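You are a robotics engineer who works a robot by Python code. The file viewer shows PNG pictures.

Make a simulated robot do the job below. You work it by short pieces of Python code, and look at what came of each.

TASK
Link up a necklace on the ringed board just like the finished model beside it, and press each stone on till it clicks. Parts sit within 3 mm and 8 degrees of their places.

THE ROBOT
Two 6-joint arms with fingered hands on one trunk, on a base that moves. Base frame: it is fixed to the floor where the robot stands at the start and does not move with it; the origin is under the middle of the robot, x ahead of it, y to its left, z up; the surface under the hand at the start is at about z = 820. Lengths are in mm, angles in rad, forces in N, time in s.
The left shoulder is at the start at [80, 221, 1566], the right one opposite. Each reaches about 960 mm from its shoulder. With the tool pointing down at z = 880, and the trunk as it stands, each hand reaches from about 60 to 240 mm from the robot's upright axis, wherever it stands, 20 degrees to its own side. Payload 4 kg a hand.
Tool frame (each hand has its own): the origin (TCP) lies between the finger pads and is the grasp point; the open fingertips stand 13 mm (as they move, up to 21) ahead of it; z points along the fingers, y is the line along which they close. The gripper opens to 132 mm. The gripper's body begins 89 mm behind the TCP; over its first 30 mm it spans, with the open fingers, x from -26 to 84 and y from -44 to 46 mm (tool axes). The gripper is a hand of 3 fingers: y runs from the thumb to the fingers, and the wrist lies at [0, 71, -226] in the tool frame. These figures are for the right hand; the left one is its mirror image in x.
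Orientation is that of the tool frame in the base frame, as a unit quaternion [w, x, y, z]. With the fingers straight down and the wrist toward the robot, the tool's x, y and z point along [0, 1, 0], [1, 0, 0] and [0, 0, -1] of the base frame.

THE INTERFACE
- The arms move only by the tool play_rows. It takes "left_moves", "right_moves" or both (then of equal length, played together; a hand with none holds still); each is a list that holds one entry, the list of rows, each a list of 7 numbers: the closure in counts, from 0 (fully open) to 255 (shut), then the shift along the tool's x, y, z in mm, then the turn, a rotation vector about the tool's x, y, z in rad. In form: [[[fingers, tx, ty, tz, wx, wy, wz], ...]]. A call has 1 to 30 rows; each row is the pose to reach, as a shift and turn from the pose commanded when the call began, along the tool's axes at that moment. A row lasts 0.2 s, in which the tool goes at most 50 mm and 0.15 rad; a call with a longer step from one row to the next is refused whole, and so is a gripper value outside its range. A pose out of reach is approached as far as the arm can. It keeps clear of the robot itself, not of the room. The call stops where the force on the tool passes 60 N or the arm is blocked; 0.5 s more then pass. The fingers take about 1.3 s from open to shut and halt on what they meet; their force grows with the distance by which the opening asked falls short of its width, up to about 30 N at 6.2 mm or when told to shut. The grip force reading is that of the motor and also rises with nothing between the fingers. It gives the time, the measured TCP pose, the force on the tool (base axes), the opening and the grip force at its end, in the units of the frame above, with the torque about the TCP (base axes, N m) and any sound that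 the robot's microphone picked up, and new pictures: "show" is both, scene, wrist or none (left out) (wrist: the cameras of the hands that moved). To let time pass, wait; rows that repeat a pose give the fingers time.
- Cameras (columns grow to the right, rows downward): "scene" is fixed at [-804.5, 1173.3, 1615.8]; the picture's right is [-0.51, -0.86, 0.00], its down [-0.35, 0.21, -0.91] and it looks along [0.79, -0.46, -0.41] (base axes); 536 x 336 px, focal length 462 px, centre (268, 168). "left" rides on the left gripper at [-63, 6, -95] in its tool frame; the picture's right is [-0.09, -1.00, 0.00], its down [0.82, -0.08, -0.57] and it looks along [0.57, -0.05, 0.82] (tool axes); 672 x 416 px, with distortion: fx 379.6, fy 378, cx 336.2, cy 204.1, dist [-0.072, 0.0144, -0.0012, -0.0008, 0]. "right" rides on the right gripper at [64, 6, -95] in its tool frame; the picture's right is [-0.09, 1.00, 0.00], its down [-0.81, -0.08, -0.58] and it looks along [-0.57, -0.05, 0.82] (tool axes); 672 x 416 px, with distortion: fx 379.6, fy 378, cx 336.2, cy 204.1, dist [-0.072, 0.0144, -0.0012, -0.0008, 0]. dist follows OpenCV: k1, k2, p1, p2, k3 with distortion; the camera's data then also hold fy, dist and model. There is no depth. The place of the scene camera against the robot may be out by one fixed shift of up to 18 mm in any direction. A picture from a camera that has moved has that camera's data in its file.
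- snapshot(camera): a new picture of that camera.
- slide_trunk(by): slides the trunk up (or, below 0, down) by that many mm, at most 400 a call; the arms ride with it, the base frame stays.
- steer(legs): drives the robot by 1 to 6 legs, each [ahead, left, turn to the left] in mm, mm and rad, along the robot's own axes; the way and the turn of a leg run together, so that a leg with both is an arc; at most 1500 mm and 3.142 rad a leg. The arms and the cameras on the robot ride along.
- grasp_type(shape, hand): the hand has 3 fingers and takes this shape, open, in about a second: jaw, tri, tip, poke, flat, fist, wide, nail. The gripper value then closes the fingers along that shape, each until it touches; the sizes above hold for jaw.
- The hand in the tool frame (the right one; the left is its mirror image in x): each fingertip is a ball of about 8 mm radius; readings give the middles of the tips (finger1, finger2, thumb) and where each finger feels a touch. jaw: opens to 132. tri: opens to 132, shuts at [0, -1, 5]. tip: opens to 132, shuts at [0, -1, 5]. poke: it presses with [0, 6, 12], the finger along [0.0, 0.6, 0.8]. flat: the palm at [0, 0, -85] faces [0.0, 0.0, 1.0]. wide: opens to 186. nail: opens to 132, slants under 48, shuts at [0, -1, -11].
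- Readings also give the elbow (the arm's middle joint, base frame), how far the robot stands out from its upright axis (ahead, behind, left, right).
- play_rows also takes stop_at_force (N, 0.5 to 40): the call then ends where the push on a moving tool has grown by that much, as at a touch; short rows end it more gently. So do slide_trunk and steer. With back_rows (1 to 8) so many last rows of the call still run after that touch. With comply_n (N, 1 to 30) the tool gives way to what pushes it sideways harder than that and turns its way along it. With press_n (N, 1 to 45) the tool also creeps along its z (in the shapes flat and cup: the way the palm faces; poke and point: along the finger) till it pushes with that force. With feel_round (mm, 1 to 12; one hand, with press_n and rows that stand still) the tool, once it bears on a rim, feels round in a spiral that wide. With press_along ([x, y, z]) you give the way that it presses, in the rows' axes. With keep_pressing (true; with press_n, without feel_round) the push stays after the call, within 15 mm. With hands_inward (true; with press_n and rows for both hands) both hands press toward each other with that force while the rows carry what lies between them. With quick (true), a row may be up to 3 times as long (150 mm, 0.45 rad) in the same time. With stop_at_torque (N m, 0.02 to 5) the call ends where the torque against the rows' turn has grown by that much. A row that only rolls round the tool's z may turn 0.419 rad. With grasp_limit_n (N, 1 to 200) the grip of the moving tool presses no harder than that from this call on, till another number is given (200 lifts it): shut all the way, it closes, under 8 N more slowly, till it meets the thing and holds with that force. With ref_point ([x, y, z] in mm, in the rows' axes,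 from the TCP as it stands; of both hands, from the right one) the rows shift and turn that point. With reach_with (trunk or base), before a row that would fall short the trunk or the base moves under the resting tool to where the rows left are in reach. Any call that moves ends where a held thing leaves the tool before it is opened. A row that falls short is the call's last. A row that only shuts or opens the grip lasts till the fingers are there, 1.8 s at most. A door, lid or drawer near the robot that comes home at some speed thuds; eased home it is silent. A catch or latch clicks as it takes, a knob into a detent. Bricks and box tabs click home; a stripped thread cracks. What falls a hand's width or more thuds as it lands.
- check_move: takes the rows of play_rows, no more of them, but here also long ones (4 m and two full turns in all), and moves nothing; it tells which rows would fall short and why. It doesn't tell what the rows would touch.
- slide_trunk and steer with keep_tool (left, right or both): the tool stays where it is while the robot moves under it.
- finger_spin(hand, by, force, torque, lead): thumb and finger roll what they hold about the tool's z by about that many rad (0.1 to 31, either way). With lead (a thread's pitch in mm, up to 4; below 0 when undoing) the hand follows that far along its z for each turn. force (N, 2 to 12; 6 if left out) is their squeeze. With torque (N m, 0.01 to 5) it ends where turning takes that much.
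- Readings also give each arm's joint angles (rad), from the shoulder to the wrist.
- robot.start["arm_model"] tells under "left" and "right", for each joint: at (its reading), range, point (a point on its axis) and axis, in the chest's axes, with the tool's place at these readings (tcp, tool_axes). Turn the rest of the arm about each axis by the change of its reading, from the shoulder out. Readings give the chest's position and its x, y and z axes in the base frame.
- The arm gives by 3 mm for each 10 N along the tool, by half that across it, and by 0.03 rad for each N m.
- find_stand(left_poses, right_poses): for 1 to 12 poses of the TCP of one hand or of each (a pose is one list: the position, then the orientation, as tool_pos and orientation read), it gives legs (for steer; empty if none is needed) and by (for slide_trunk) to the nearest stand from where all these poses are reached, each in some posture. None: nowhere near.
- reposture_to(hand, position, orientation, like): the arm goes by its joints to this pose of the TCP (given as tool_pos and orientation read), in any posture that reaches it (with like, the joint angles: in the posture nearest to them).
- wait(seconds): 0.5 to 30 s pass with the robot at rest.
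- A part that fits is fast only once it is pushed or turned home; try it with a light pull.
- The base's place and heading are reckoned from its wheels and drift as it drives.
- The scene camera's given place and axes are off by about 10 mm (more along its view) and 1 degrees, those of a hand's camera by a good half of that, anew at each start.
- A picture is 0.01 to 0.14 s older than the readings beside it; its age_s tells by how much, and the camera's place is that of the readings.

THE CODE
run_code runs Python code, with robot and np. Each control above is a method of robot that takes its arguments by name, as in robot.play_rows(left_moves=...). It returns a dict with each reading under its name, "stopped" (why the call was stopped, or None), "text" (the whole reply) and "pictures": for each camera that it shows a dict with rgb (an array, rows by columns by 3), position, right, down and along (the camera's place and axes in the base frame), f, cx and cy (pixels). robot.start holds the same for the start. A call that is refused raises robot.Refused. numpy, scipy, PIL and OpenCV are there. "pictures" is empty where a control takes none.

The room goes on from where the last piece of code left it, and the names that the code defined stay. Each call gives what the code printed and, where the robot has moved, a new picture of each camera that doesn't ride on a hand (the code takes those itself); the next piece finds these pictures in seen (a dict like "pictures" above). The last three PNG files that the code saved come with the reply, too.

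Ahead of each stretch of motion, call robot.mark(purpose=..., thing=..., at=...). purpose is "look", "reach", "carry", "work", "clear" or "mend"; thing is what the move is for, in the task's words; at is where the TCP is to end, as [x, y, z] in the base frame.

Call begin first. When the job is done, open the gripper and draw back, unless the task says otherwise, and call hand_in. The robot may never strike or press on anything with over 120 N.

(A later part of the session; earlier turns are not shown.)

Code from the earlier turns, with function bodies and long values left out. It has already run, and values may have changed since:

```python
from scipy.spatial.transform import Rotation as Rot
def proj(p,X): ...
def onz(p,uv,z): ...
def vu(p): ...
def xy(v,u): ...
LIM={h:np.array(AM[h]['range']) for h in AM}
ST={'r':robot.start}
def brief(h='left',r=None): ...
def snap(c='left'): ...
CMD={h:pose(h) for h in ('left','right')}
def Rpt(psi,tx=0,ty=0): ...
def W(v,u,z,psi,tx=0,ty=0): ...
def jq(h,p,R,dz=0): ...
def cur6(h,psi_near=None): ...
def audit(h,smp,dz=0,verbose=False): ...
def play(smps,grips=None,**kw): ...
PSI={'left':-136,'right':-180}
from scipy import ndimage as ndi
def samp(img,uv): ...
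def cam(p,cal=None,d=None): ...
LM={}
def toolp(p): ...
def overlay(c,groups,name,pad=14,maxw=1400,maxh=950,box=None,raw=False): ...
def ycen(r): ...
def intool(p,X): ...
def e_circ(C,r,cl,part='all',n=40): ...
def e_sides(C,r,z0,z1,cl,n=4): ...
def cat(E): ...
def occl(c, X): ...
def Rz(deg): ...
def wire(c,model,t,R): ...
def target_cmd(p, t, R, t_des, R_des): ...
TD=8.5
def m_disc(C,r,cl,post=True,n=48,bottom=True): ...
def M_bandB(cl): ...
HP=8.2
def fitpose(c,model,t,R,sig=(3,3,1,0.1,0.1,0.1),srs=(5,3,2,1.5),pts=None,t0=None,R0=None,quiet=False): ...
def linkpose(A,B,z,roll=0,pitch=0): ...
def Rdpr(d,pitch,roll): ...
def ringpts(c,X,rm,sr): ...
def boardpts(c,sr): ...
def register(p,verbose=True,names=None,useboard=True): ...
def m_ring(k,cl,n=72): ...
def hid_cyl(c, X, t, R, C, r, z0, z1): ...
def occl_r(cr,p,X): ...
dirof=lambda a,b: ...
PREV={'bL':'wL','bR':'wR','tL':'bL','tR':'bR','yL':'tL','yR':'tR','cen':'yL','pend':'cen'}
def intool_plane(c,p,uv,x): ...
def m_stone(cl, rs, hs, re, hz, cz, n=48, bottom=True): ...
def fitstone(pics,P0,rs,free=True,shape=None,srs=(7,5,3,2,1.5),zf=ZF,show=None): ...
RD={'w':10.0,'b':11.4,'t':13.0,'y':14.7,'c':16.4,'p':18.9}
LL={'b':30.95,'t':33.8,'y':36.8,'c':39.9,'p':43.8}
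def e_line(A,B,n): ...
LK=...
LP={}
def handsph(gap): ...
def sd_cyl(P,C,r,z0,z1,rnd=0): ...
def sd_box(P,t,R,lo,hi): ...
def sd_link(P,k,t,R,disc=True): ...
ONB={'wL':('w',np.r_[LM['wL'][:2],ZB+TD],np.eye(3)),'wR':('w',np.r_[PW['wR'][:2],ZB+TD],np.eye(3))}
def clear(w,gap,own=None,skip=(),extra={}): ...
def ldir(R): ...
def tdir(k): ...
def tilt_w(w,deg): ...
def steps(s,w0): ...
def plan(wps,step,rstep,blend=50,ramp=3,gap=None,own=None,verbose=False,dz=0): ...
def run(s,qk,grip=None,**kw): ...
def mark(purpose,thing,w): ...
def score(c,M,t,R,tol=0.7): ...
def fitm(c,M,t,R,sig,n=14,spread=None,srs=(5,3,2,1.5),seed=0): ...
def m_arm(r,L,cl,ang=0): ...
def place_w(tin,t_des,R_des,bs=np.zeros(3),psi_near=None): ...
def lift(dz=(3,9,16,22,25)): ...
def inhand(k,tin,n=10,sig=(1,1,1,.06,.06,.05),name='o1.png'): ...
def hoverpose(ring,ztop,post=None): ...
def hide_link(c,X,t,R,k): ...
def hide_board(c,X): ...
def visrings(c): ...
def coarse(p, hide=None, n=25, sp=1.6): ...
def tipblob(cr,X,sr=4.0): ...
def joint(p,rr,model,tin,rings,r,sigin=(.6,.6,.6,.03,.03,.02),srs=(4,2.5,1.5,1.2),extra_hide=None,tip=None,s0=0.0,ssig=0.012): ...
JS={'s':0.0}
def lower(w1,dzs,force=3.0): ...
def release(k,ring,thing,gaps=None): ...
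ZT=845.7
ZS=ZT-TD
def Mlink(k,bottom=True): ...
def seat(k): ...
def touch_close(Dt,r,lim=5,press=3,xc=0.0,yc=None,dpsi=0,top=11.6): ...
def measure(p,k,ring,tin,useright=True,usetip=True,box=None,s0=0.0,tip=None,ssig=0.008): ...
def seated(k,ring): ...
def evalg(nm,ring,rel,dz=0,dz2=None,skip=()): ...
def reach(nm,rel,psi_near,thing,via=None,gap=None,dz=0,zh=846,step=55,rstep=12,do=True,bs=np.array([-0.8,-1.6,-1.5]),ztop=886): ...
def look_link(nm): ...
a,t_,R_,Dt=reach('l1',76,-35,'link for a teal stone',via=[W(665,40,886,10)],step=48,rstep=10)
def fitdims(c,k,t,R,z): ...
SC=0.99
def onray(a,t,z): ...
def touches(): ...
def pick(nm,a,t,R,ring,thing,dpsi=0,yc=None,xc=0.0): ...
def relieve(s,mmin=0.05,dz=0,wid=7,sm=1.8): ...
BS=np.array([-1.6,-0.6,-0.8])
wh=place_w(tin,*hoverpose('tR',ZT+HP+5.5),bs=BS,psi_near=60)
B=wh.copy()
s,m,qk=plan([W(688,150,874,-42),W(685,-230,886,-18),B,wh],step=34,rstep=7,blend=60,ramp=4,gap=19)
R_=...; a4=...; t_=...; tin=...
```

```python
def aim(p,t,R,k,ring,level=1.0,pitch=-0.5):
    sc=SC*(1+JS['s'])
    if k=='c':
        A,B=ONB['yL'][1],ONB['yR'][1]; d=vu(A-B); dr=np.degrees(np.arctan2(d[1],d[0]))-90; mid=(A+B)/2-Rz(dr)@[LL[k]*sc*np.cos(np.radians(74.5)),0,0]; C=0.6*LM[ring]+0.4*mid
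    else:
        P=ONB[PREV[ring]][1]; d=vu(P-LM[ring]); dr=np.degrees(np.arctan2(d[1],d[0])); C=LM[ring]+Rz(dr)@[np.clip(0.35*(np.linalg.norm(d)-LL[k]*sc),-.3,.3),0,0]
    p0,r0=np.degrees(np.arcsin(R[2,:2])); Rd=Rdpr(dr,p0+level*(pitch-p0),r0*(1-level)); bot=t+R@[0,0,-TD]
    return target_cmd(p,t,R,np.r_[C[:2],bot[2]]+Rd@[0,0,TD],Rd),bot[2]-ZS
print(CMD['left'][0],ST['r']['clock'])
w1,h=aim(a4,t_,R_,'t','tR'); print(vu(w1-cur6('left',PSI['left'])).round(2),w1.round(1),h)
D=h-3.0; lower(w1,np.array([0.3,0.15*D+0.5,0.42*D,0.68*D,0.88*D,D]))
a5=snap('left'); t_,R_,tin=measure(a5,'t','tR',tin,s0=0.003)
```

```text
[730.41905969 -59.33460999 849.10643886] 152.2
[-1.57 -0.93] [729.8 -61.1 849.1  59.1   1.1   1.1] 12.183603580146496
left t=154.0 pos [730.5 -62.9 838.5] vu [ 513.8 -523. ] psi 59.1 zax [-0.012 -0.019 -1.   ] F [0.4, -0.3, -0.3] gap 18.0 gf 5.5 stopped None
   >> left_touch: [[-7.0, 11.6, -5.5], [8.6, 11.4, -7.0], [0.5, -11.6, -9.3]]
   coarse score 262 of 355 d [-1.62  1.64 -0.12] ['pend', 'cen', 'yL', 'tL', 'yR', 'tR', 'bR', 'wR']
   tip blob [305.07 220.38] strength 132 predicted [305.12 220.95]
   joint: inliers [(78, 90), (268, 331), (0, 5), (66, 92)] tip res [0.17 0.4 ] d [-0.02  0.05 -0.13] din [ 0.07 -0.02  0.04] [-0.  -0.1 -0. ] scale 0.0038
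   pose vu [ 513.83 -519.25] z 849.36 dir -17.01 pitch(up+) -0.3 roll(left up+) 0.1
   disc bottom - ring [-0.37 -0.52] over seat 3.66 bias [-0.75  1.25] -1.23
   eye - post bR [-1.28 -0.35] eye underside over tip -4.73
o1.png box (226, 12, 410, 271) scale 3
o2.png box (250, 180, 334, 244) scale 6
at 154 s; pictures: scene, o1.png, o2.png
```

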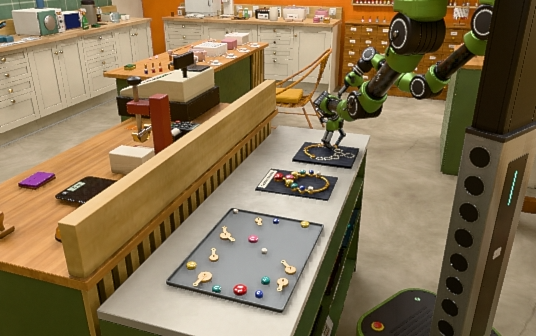

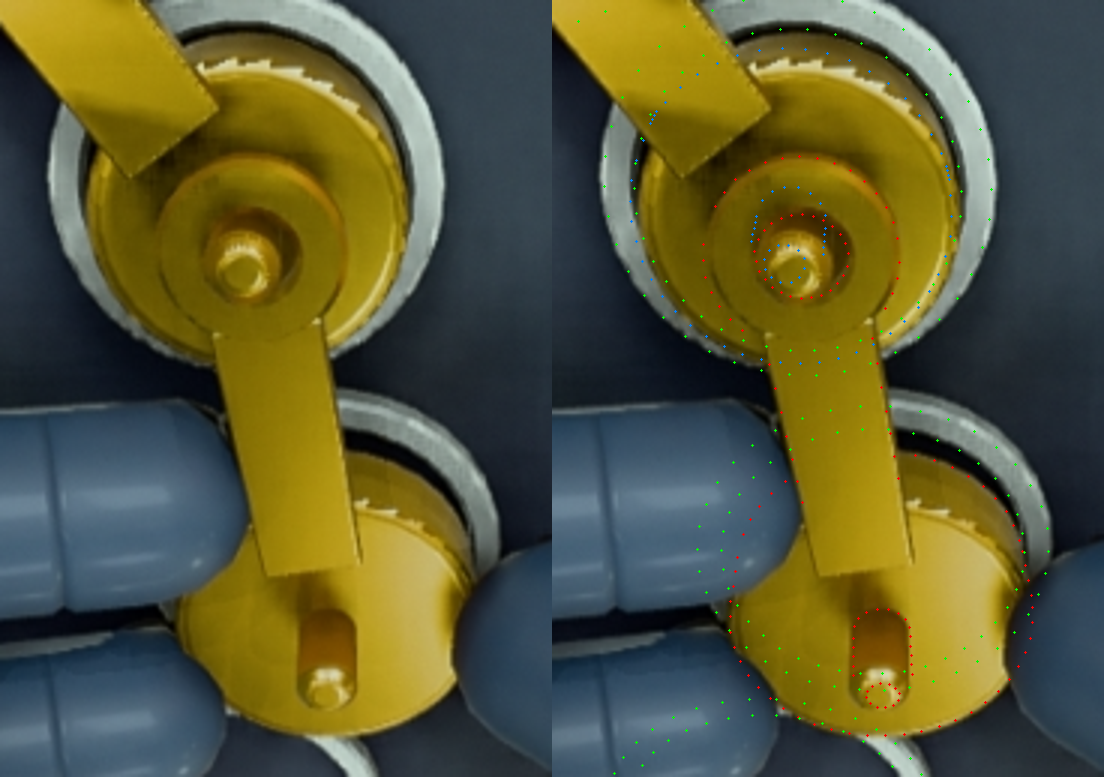

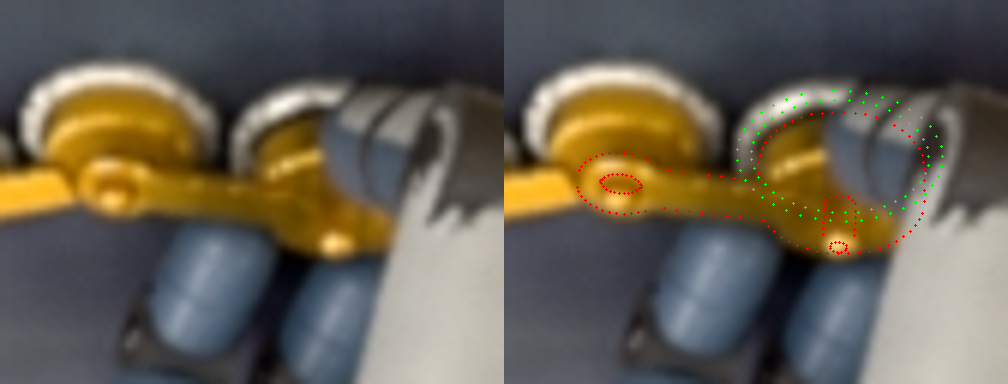

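```python
w1=cur6('left',PSI['left']); w1[:2]+=xy(0.3,0.35)
lower(w1,np.array([0.6,1.6,2.4,2.9]),force=2.5)
a6=snap('left'); t_,R_,tin=measure(a6,'t','tR',tin,s0=0.003)
```

```text
left t=154.9 pos [730.6 -62.6 835.7] vu [ 514.1 -522.9] psi 59.1 zax [-0.012 -0.019 -1.   ] F [-0.8, 0.6, -1.6] gap 18.0 gf 4.4 stopped None
   >> left_touch: [[-7.4, 10.3, -5.9], [8.1, 11.9, -7.1], [0.1, -10.7, -8.2]]
   coarse score 267 of 354 d [-0.35  1.47  0.24] ['pend', 'cen', 'yL', 'tL', 'yR', 'tR', 'bR', 'wR']
   tip blob [304.39 218.05] strength 118 predicted [304.39 218.48]
   joint: inliers [(86, 95), (278, 344), (0, 3), (40, 74)] tip res [0.13 0.33] d [ 0.02  0.08 -0.11] din [0.16 0.11 0.09] [0.5 0.1 0.2] scale 0.0048
   pose vu [ 514.53 -519.62] z 846.57 dir -17.18 pitch(up+) -0.5 roll(left up+) -0.4
   disc bottom - ring [ 0.28 -0.96] over seat 0.87 bias [-0.2  0.3] -0.96
   eye - post bR [-0.58 -0.84] eye underside over tip -7.63
o1.png box (224, 21, 410, 272) scale 3
o2.png box (249, 177, 333, 241) scale 6
at 155 s; pictures: scene, o1.png, o2.png
```

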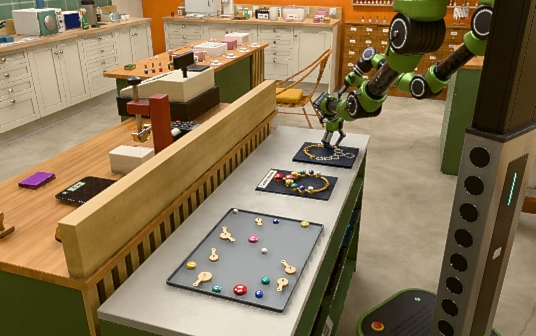

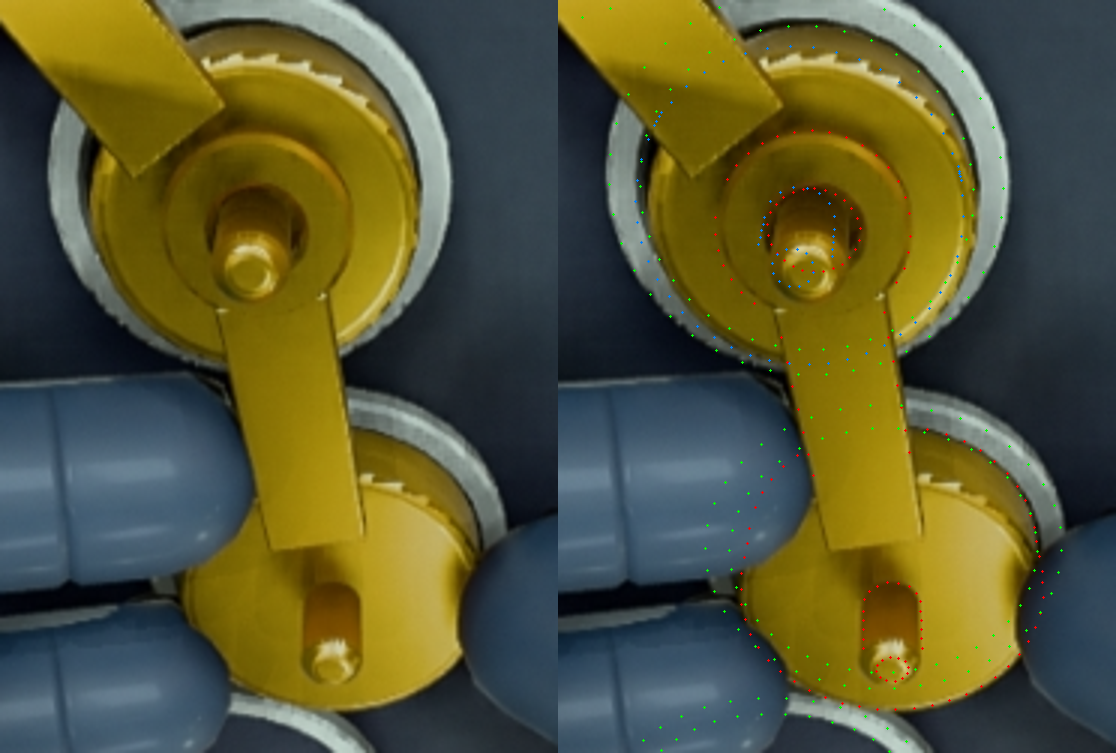

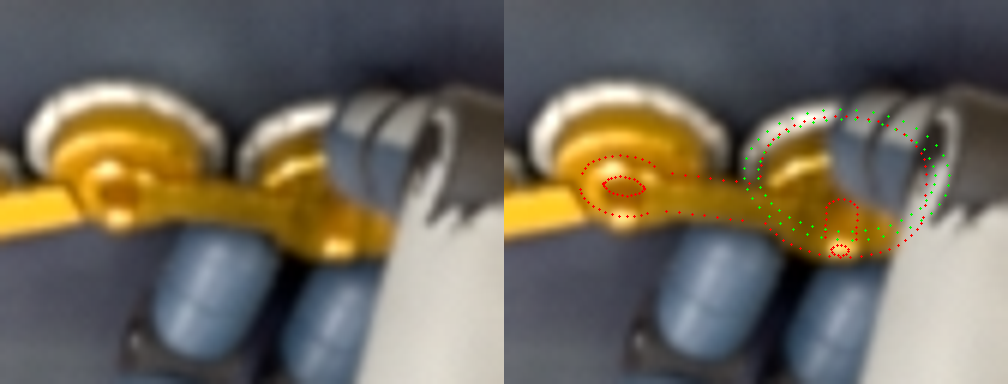

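```python
a7=release('t','tR','link for a teal stone')
o=reach('l2',77,192,'link for a blue stone',gap=28,step=48,rstep=10,do=False)
```

```text
left t=156.1 pos [730.6 -62.7 835.6] vu [ 514. -523.] psi 59.1 zax [-0.012 -0.019 -1.   ] F [-0.5, 0.5, 0.0] gap 30.8 gf 0.0 stopped None
   coarse score 311 of 425 d [-1.05  1.58 -0.42] ['pend', 'cen', 'yL', 'tL', 'yR', 'tR', 'bR', 'wR']
   score 92 of 149   pose vu [ 513.85 -519.24] z 845.35 dir -16.85 pitch(up+) 0.3 roll(left up+) 0.8
   disc - ring [-0.32 -0.54] top over seat -0.35
o1.png box (251, 40, 409, 270) scale 4
   score 87 of 146   pose vu [ 514.15 -519.33] z 845.70 dir -17.25 pitch(up+) 0.0 roll(left up+) 0.0
o2.png box (250, 177, 334, 241) scale 6
[ 515. -521.] [840.  59.   1.   1.] [-0.35  0.66  0.    0.76  0.71 -1.22  1.77] 0.21
[ 515. -521.] [855.  59.   1.   1.] [-0.35  0.64  0.    0.84  0.69 -1.26  1.81] 0.25
[ 516. -510.] [881.  61.   0.   0.] [-0.34  0.58  0.    1.03  0.65 -1.34  1.92] 0.34
[ 523. -468.] [886.  69.   0.   0.] [-0.3   0.45  0.    1.25  0.62 -1.36  2.05] 0.45
[ 530. -422.] [886.  78.   0.   0.] [-0.24  0.34  0.    1.42  0.58 -1.36  2.16] 0.53
[ 536. -377.] [886.  86.   0.   0.] [-0.18  0.24  0.    1.56  0.54 -1.35  2.25] 0.6
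[ 543. -332.] [886.  95.   0.   0.] [-0.11  0.16  0.    1.67  0.5  -1.33  2.34] 0.66
[ 550. -287.] [886. 103.   0.   0.] [-0.03  0.08  0.    1.77  0.47 -1.31  2.41] 0.6
[ 557. -241.] [886. 112.   0.   0.] [ 0.06  0.02  0.    1.84  0.43 -1.3   2.47] 0.53
[ 564. -196.] [886. 120.   0.   0.] [ 0.15 -0.04  0.    1.9   0.4  -1.28  2.52] 0.48
[ 570. -151.] [886. 129.   0.   0.] [ 0.25 -0.08  0.    1.95  0.38 -1.27  2.57] 0.44
[ 577. -105.] [886. 138.   0.   0.] [ 0.36 -0.11  0.    1.97  0.35 -1.25  2.61] 0.4
[584. -60.] [886. 146.   0.   0.] [ 0.47 -0.12  0.    1.99  0.33 -1.24  2.64] 0.36
[591. -15.] [886. 155.   0.   0.] [ 0.58 -0.12  0.    1.99  0.31 -1.23  2.68] 0.32
[598.  31.] [886. 163.   0.   0.] [ 0.69 -0.11  0.    1.97  0.28 -1.22  2.72] 0.28
[604.  76.] [886. 172.   0.   0.] [ 0.78 -0.08  0.    1.95  0.25 -1.2   2.77] 0.23
[611. 121.] [886. 180.   0.   0.] [ 0.88 -0.04  0.    1.91  0.21 -1.19  2.83] 0.17
[618. 164.] [885. 188.   0.   0.] [ 0.95  0.    0.    1.85  0.17 -1.17  2.9 ] 0.11
[620. 183.] [865. 192.   0.   0.] [ 0.98  0.02  0.    1.77  0.15 -1.11  2.92] 0.08
[620. 183.] [850. 192.   0.   0.] [ 0.98  0.02  0.    1.74  0.15 -1.06  2.91] 0.09
[620. 183.] [848. 192.   0.   0.] [ 0.98  0.02  0.    1.73  0.15 -1.06  2.91] 0.09
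  audit: n 21 min margin 0.08 at 18 max joint step 0.22
   rows 21 margin 0.08 max step 46 mm 0.149 rad
   least clearance ('BtR', 1.9) at row 0
   over the model z>= 886.0
NOT RUN
at 156 s; pictures: scene, o1.png, o2.png
```

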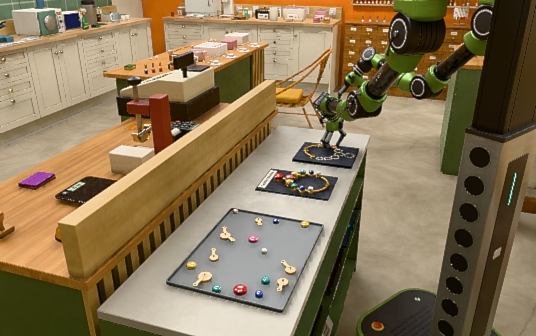

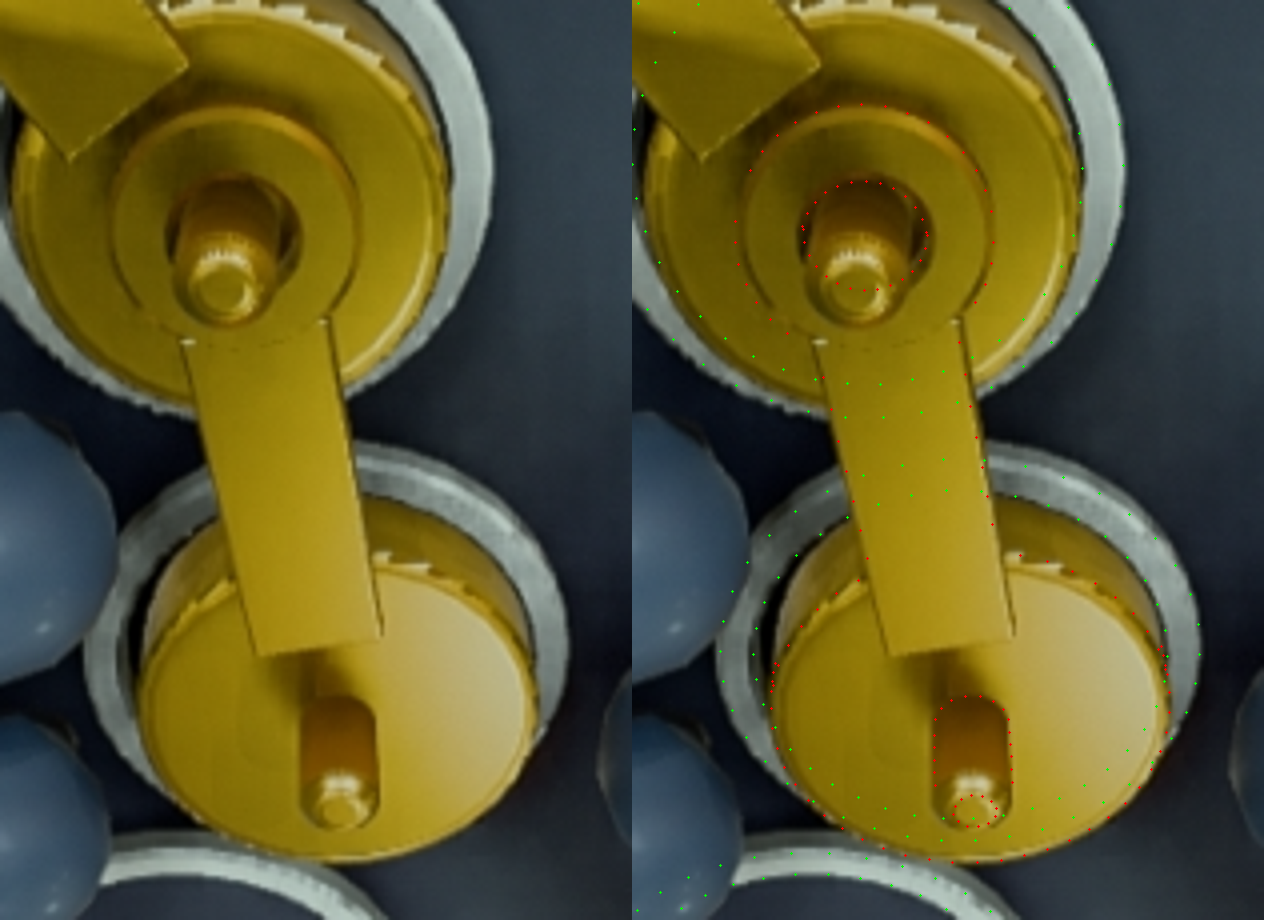

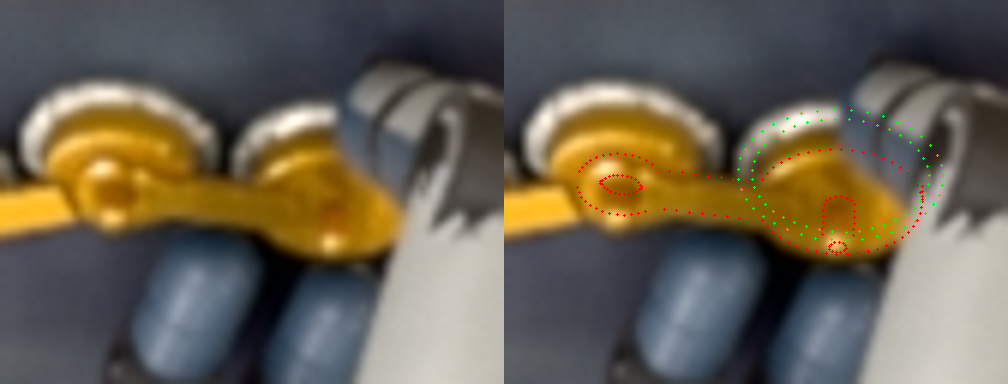

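```python
a,t_,R_,Dt=reach('l2',76,192,'link for a blue stone',gap=28,step=46,rstep=10)
```

```text
rows 21 margin 0.11 max step 46 mm 0.148 rad
   least clearance ('BtR', 1.9) at row 0
   over the model z>= 886.0
left t=161.5 pos [351.5 540.5 845.4] vu [618.6 181.8] psi -168.9 zax [ 0.001  0.002 -1.   ] F [-0.7, 0.0, 0.3] gap 29.0 gf 0.0 stopped None
   score 106 of 142   pose vu [619.65 180.83] z 833.61 dir 117.45 pitch(up+) 0.1 roll(left up+) 0.0
   in tool [ 1.59 -1.04 11.31] rel 73.7 [-0.9 -2.4 -2.6]
o1.png box (100, 10, 572, 400) scale 2
at 161 s; pictures: scene, o1.png
```

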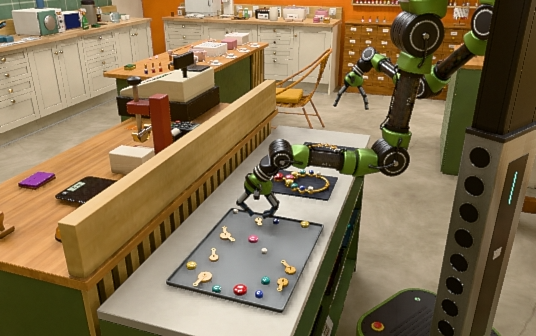

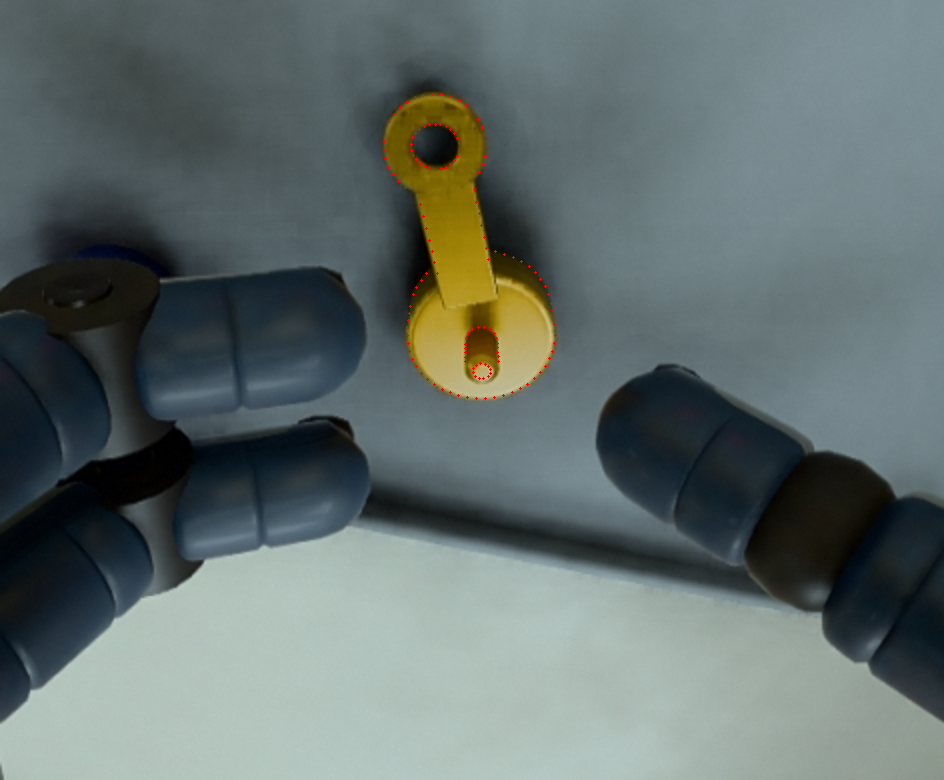

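```python
print(ST['r']['left_joint angles'])
a3,tin=pick('l2',a,t_,R_,'bL','link for a blue stone, eye onto the left white post',dpsi=2.0)
```

```text
[0.993, -0.002, 0.0, 1.744, 0.171, -1.059, 2.882]
left t=163.5 pos [354.3 543.2 823. ] vu [622.5 182. ] psi -167.1 zax [ 0.003  0.001 -1.   ] F [0.8, 0.4, 0.6] gap 28.3 gf 0.0 stopped stopped in row 6 (left hand): the force on the tool changed by as much as was asked; the commanded pose now lies on the row's line, as far along as the tool got
   >> left_touch: [-, -, [0.0, -21.4, -1.0]]
left t=165.3 pos [353.3 541.6 824.1] vu [620.7 181.4] psi -167.1 zax [ 0. -0. -1.] F [1.0, 0.0, 2.6] gap 15.3 gf 5.0 stopped None
   >> left_touch: [[-7.4, 10.8, -6.9], [7.0, 10.0, -6.5], [-0.3, -8.6, -11.6]]
[[-12.5, 16.5, -10.8], [12.1, 15.1, -12.1], [0.3, -15.7, -12.5]]
left t=166.7 pos [353.3 542.1 847. ] vu [621.  181.8] psi -167.1 zax [ 0. -0. -1.] F [-0.3, 0.6, -1.1] gap 15.0 gf 4.8 stopped None
   >> left_touch: [[-8.3, 11.2, -7.3], [7.4, 11.1, -5.8], [0.3, -8.4, -11.1]]
   score 94 of 145   pose vu [619.   181.82] z 857.19 dir 116.42 pitch(up+) -0.3 roll(left up+) -2.7
   in tool [ -0.78   1.39 -10.72] turn vs before [ 2.8 -0.3  0.8]
o1.png box (246, 40, 406, 279) scale 2
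at 167 s; pictures: scene, o1.png
```

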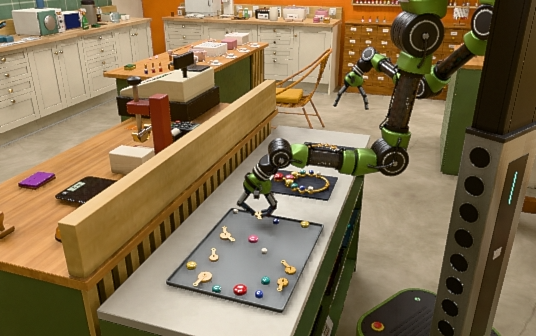

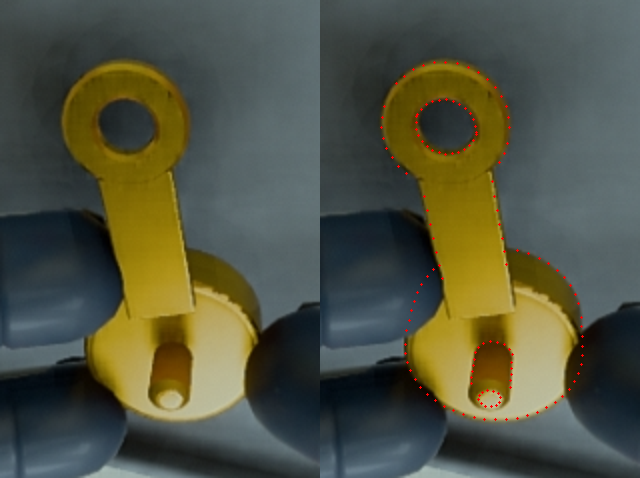

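```python
def refit_prev(p,pk,t,R,k):
    c=cam(p); kk,P,Rp=ONB[pk]; best=None; sc={'b':0.985}.get(kk,0.995)
    def M(cl):
        X,T=cat(m_disc([0,0],RD[kk],cl/sc,bottom=False)); X=X*sc; g=~hide_link(c,X+P,t,R,k); return X[g],T[g]
    t2,_=fitm(c,M,P,np.eye(3),sig=(.7,.7,.02,.001,.001,.001),n=8,srs=(2.5,1.5,1.2)); print('   post',pk,'moved',vu(t2-P).round(2),'from ring',vu(t2-LM[pk]).round(2)); ONB[pk]=(kk,t2,Rp)
def carry(k,ring,tin,psi_near,via=None,step=32,rstep=7,bs=np.array([-0.8,0.3,-1.3]),do=True,zc=876):
    if k=='c': hp=(np.r_[LM[ring][:2],ZT+HP+5.5],Rz(0.5))
    else: hp=hoverpose(ring,ZT+HP+5.5)
    wh=place_w(tin,*hp,bs=bs,psi_near=psi_near); w0=cur6('left',PSI['left']); B=wh.copy(); B[2]=zc; B[:2]+=xy(0,6)
    if via is None: A=w0+(wh-w0)*0.06; A[2]=zc; via=[A]
    s,m,qk=plan(via+[B,wh],step=step,rstep=rstep,blend=40,ramp=4,gap=2*RD[k]-7,verbose=not do)
    if not do or len(s)>30 or m<0.03: print('NOT RUN'); return
    run(s,qk); a4,tin=inhand(k,tin,name=None); t,R,tin=measure(a4,k,ring,tin)
    for pk in (('yL','yR') if k=='c' else (PREV[ring],)): refit_prev(a4,pk,t,R,k)
    return a4,t,R,tin
a4,t_,R_,tin=carry('b','bL',tin,70,step=28)
```

```text
rows 26 margin 0.06 max step 27 mm 0.103 rad
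   least clearance ('BwL', 10.0) at row 25
   over the model z>= 876.0
left t=173.0 pos [662.3  64.2 850.4] vu [ 544.7 -382.1] psi 69.3 zax [-0.015  0.04  -0.999] F [1.0, 0.5, -0.2] gap 14.7 gf 5.3 stopped None
   >> left_touch: [[-7.2, 11.4, -6.0], [6.6, 9.6, -5.8], [-0.5, -8.9, -11.0]]
   score 88 of 145   pose vu [ 545.72 -382.3 ] z 861.37 dir -7.26 pitch(up+) 0.3 roll(left up+) -0.3
   in tool [ -1.27   1.32 -11.36] turn vs before [ 0.  -0.1  0.1]
   coarse score 129 of 166 d [-0.77  1.79  0.6 ] ['pend', 'cen', 'yL', 'tL', 'bL', 'wL', 'yR']
   tip hidden from the right
   joint: inliers [(93, 108), (145, 162), (4, 6), (60, 69)] tip res [] d [-0.02  0.01 -0.08] din [ 0.02 -0.01  0.03] [0.2 0.1 0. ] scale 0.0050
   pose vu [ 546.11 -379.47] z 861.16 dir -7.32 pitch(up+) 0.1 roll(left up+) -0.6
   disc bottom - ring [0.57 0.03] over seat 15.46 bias [0.04 0.96] 0.23
   eye - post wL [0.39 0.17] eye underside over tip 7.31
o1.png box (251, 20, 402, 264) scale 3
o2.png box (243, 263, 327, 327) scale 6
   score 26 of 44   pose vu [ 575.63 -383.35] z 845.70 dir -40.59 pitch(up+) 0.0 roll(left up+) -0.0
   post wL moved [-0.63  0.21] from ring [-0.63  0.21]
at 173 s; pictures: scene, o1.png, o2.png
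```

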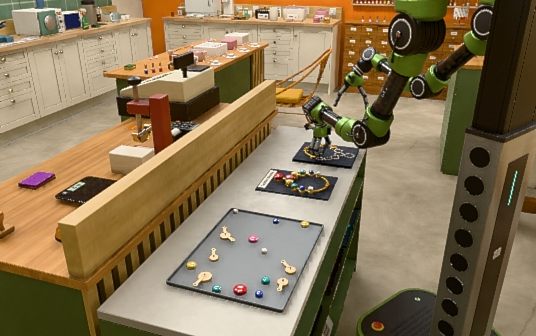

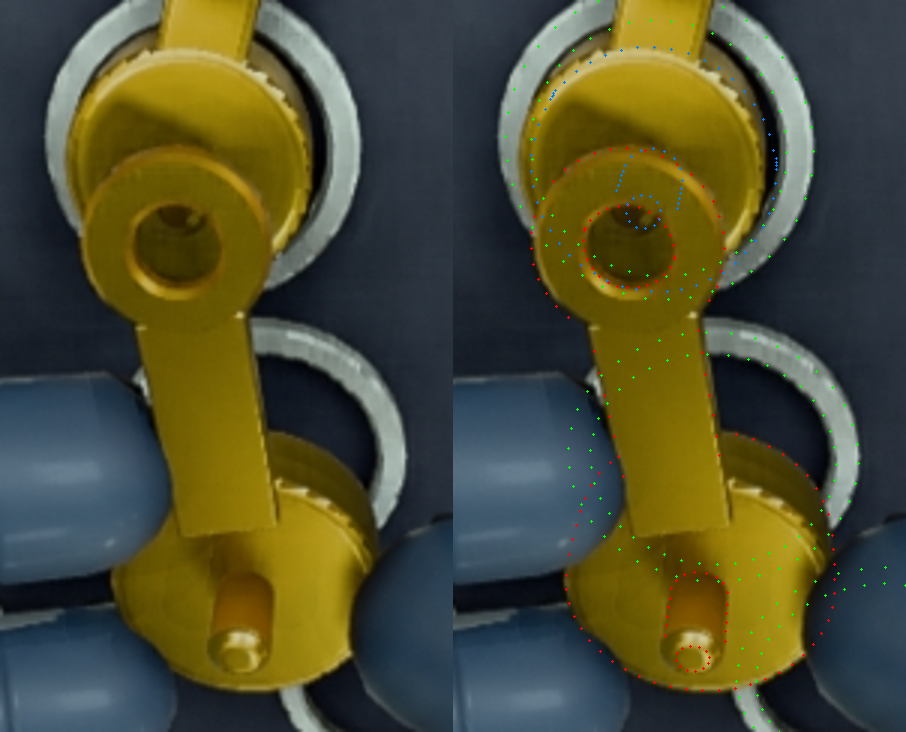

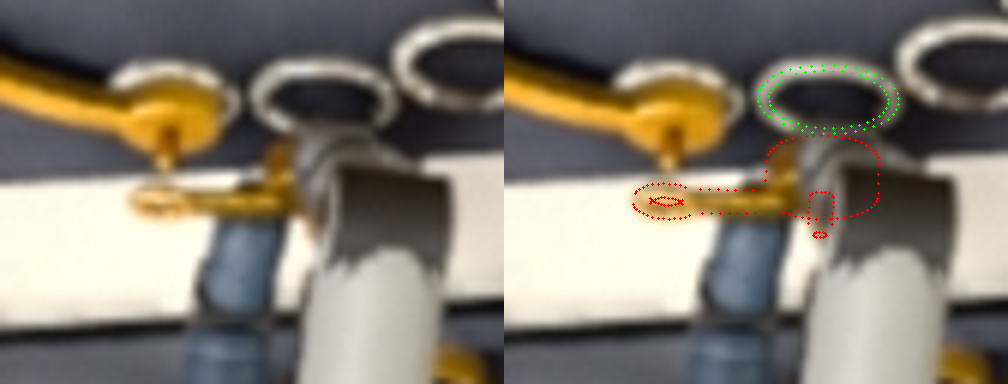

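```python
def refit_prev(p,pk,t,R,k,show=False):
    c=cam(p); kk,P,Rp=ONB[pk]; sc={'b':0.985}.get(kk,0.995); C0=np.r_[LM[pk][:2],ZT]
    def M(cl):
        X,T=cat(m_disc([0,0],RD[kk],cl/sc,bottom=False)); X=X*sc; g=~hide_link(c,X+C0,t,R,k) if k else np.ones(len(X),bool); return X[g],T[g]
    X,T=M(c['position']-C0); gold=ndi.gaussian_filter(np.clip((c['rgb'][...,0].astype(float)-c['rgb'][...,2])/(c['rgb'][...,0]+12.),0,0.6),0.6)
    cl=c['position']-C0; Xo,_=e_circ([0,0,-0.45],RD[kk]*sc,cl,'far',90); Xs,_=e_sides([0,0],RD[kk]*sc,-5,-0.5,cl,8); Xo=np.vstack([Xo,Xs]); g=~(hide_link(c,Xo+C0,t,R,k) if k else np.zeros(len(Xo),bool))&~occl(c,Xo+C0); Xo=Xo[g]; N=Xo*[1,1,0]/np.linalg.norm(Xo[:,:2],axis=1)[:,None]
    G=np.arange(-1.6,1.61,0.1); best=max(((np.sum(samp(gold,proj(c,C0+[dx,dy,0]+Xo-N*.3))-samp(gold,proj(c,C0+[dx,dy,0]+Xo+N*.3)))*1.5+0,dx,dy) for dx in G for dy in G))
    t1=C0+[best[1],best[2],0]; cand=[fitpose(c,M,t1+[dx,dy,0],np.eye(3),sig=(.7,.7,.02,.001,.001,.001),srs=(1.5,1.2),quiet=True,t0=t1)[0] for dx,dy in [(0,0),(.3,0),(-.3,0),(0,.3),(0,-.3)]]
    t2=max(cand,key=lambda t_:score(c,M,t_,np.eye(3))); print('   post',pk,'outline',vu(t1-C0).round(2),'edges',vu(t2-C0).round(2),'score %.0f/%d'%(score(c,M,t2,np.eye(3)),len(X)),'moved',vu(t2-P).round(2)); ONB[pk]=(kk,t2,Rp)
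    if show: overlay(c,[wire(c,M,t2,np.eye(3))],'o3.png',raw=True,maxh=500)
refit_prev(a4,'wL',t_,R_,'b',show=True)
```

```text
post wL outline [0.95 0.5 ] edges [0.74 0.84] score 24/44 moved [1.37 0.63]
o3.png box (258, 18, 368, 119) scale 4
at 173 s; pictures: o3.png
```

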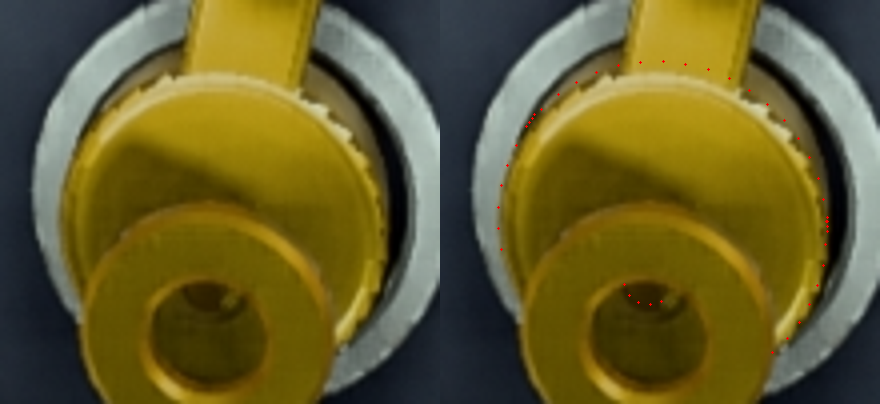

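```python
ONB['wL']=('w',np.r_[LM['wL'][:2]+xy(0,0.9),ZT],np.eye(3))
def thread(a,t,R,tin,k,ring,over=3.0,pitch=-0.5):
    w1,h=aim(a,t,R,k,ring,pitch=pitch); print('   shift',vu(w1-cur6('left',PSI['left'])).round(2),w1[3:].round(1)); D=h-over
    lower(w1,np.array([0.3,0.15*D+0.5,0.42*D,0.68*D,0.88*D,D])); p=snap('left'); t,R,tin=measure(p,k,ring,tin,s0=JS['s']); return p,t,R,tin
a5,t_,R_,tin=thread(a4,t_,R_,tin,'b','bL')
```

```text
shift [-0.56 -0.03] [70.8 -3.1  1. ]
left t=174.8 pos [661.2  63.8 838.4] vu [ 543.6 -381.7] psi 70.8 zax [-0.031  0.047 -0.998] F [1.6, 0.5, 0.5] gap 14.2 gf 4.7 stopped None
   >> left_touch: [[-6.8, 11.0, -5.0], [6.9, 9.4, -4.2], [-0.2, -9.6, -10.7]]
   coarse score 142 of 188 d [-1.42  1.73  0.19] ['pend', 'cen', 'yL', 'tL', 'bL', 'wL']
   tip hidden from the right
   joint: inliers [(36, 42), (148, 176), (7, 7), (25, 43)] tip res [] d [0.02 0.02 0.04] din [-0.08  0.05 -0.06] [ 1.  -0.6 -0.4] scale 0.0030
   pose vu [ 545.16 -379.  ] z 848.97 dir -5.39 pitch(up+) 0.0 roll(left up+) -0.8
   disc bottom - ring [-0.39  0.47] over seat 3.27 bias [-0.61  1.64] 0.29
   eye - post wL [-0.5   0.77] eye underside over tip -4.92
o1.png box (242, 27, 402, 264) scale 4
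o2.png box (244, 254, 328, 318) scale 6
at 175 s; pictures: scene, o1.png, o2.png
```

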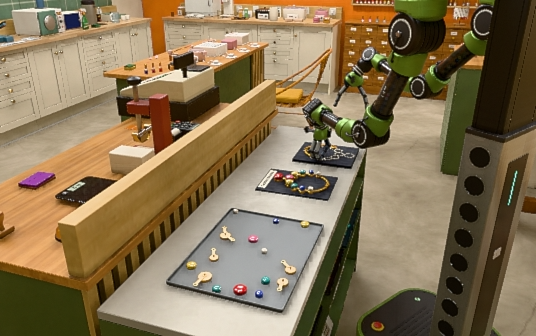

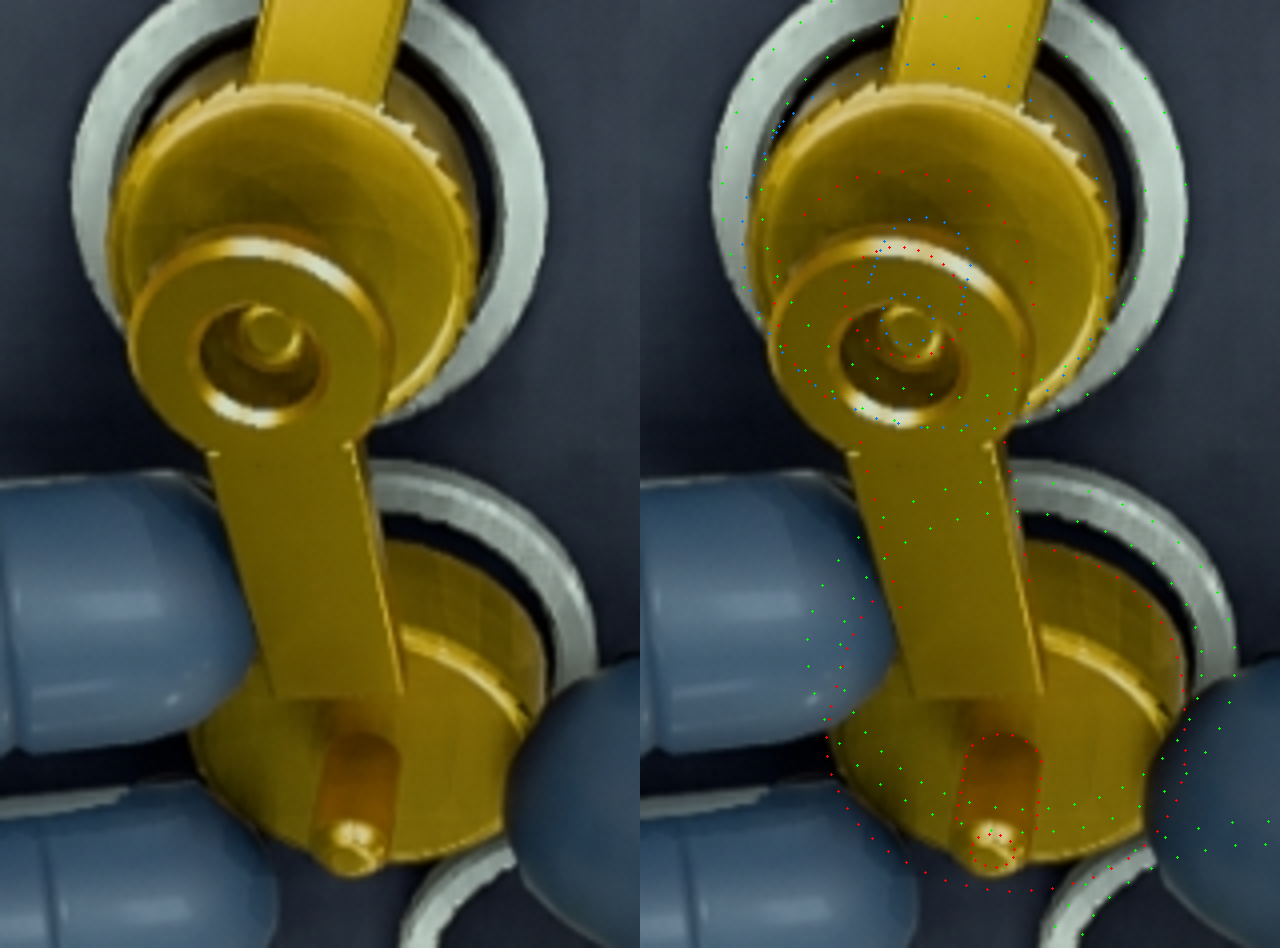

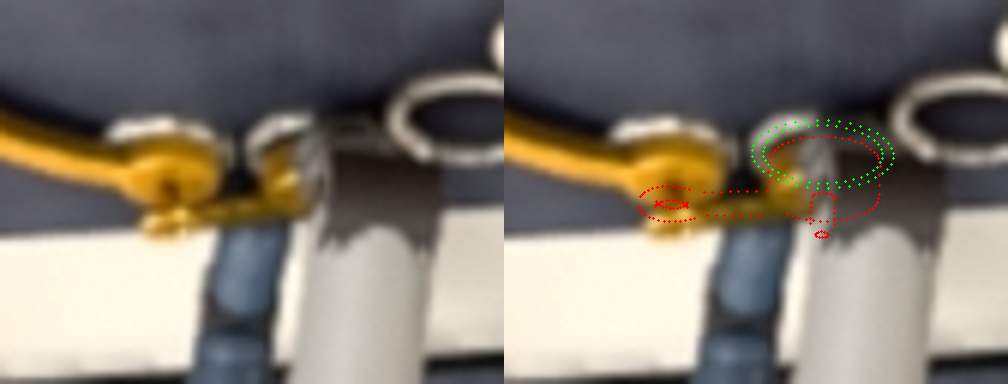

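```python
c=cam(a5); tp,tR=toolp(a5)
t_,R_=fitm(c,Mlink('b'),t_,Rdpr(-5,9,-1),sig=(1,1,.7,.1,.1,.05),n=30); tin=(intool(a5,t_),tR.T@R_)
t_,R_,tin=measure(a5,'b','bL',tin); refit_prev(a5,'wL',t_,R_,'b',show=True)
tipuv=np.array([242+267/4-.5,27+328/4-.5]); print('tip by eye',vu(onz(cam(a5),tipuv,ZT+HP)[0]-LM['wL']))
```

```text
score 78 of 143   pose vu [ 545.12 -378.99] z 848.42 dir -5.72 pitch(up+) 11.6 roll(left up+) -3.7
   coarse score 144 of 190 d [-1.42  1.72  0.18] ['pend', 'cen', 'yL', 'tL', 'bL', 'wL']
   tip hidden from the right
   joint: inliers [(83, 96), (150, 176), (7, 7), (53, 69)] tip res [] d [-0.01  0.   -0.03] din [ 0.11 -0.01  0.14] [ 0.2  0.2 -0. ] scale 0.0032
   pose vu [ 544.8  -378.89] z 847.97 dir -5.67 pitch(up+) 11.4 roll(left up+) -3.9
   disc bottom - ring [ 0.86 -0.05] over seat 2.45 bias [-0.65  1.65] 0.21
   eye - post wL [-1.47  0.79] eye underside over tip 0.12
o1.png box (241, 27, 403, 260) scale 4
o2.png box (245, 255, 329, 319) scale 6
   post wL outline [-0.18  0.55] edges [-0.54  0.77] score 29/49 moved [-0.54 -0.13]
o3.png box (254, 30, 375, 143) scale 4
tip by eye [-0.36485305  1.01002175]
at 175 s; pictures: o1.png, o2.png, o3.png
```

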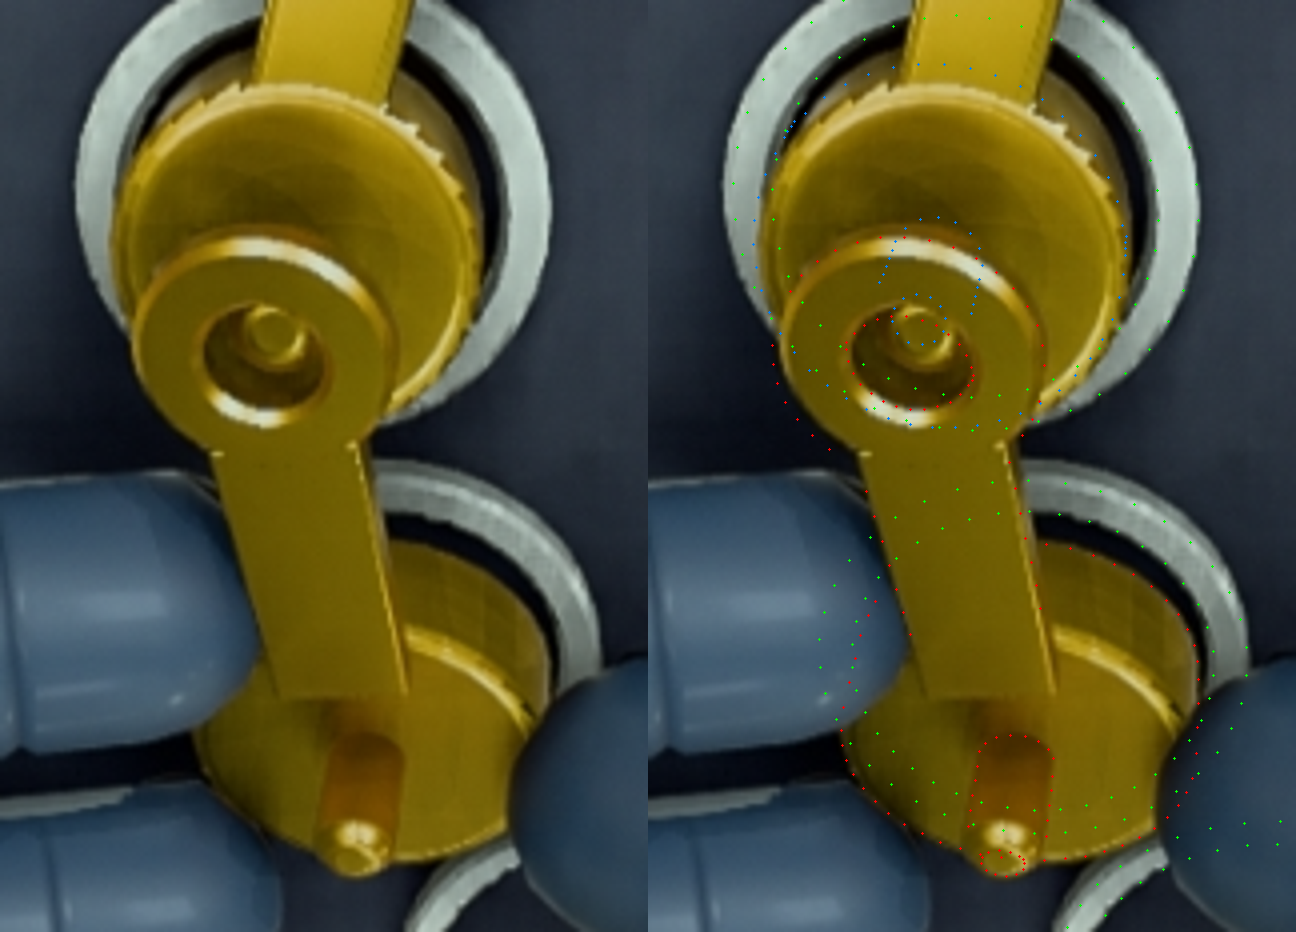

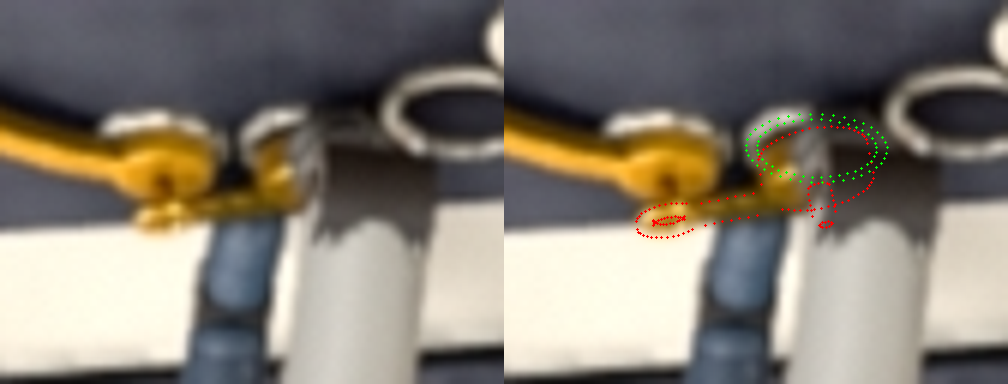

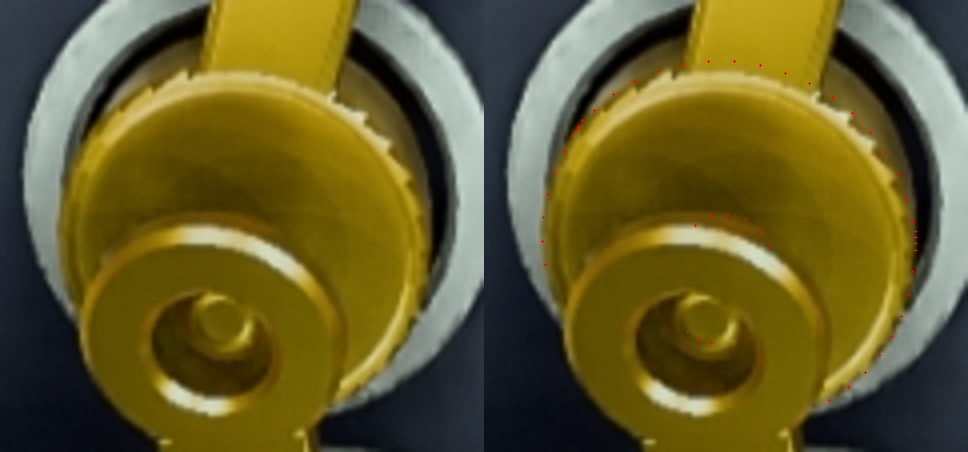

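```python
ONB['wL']=('w',np.r_[LM['wL'][:2]+xy(-0.45,0.85),ZT],np.eye(3)); P=ONB['wL'][1]; Ls=LL['b']*SC*(1+JS['s'])
d=vu(P-LM['bL']); Rd=Rdpr(np.degrees(np.arctan2(d[1],d[0])),2.0,-1.5); td=P+[0,0,HP+1.0]-Rd@[Ls,0,0]
print('disc bottom then',vu(td+Rd@[0,0,-TD]-LM['bL']))
w1=target_cmd(a5,t_,R_,td,Rd); w0=cur6('left',PSI['left']); print(w0.round(1),w1.round(1))
mark('mend','link for a blue stone, eye caught on the post',np.r_[w1[:2],837])
s=np.array([w0+(w1-w0)*f for f in (0.15,0.5,0.85,1)]); s[:,2]+=[0.6,0.6,0.2,0]; print(audit('left',s))
play({'left':s}); PSI['left']=w1[3]; brief()
a6,tin=inhand('b',tin,name=None,sig=(1,1,1,.08,.08,.05),n=16); t_,R_,tin=measure(a6,'b','bL',tin,s0=0.003)
```

```text
disc bottom then [-0.01878632 -0.22174641]
[661.2  64.9 837.5  70.8  -3.1   1. ] [660.3  64.1 843.6  70.6  -3.3  10.7]
0.395024319182183
left t=176.1 pos [660.4  64.4 843. ] vu [ 543.4 -380.8] psi 70.2 zax [-0.194 -0.014 -0.981] F [0.3, -0.1, -0.3] gap 14.2 gf 4.7 stopped None
   >> left_touch: [[-7.2, 10.9, -5.4], [6.9, 9.7, -4.2], [-0.6, -8.9, -9.2]]
   score 76 of 143   pose vu [ 546.18 -381.19] z 853.56 dir -6.51 pitch(up+) 1.4 roll(left up+) -4.1
   in tool [ -1.14   1.49 -10.24] turn vs before [ 2.4 -0.5  1. ]
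   coarse score 121 of 158 d [-1.42  0.92 -0.12] ['pend', 'cen', 'yL', 'tL', 'bL', 'wL', 'yR']
   tip hidden from the right
   joint: inliers [(88, 96), (131, 144), (5, 7), (63, 69)] tip res [] d [-0.02  0.01 -0.05] din [0.02 0.   0.06] [ 0.2 -0.1  0.1] scale 0.0045
   pose vu [ 545.28 -379.28] z 852.73 dir -6.61 pitch(up+) 1.4 roll(left up+) -4.3
   disc bottom - ring [-0.13 -0.35] over seat 7.06 bias [-0.74  1.74] -0.49
   eye - post wL [ 0.03 -0.11] eye underside over tip -0.43
o1.png box (240, 31, 403, 259) scale 4
o2.png box (244, 257, 328, 321) scale 6
at 176 s; pictures: scene, o1.png, o2.png
```

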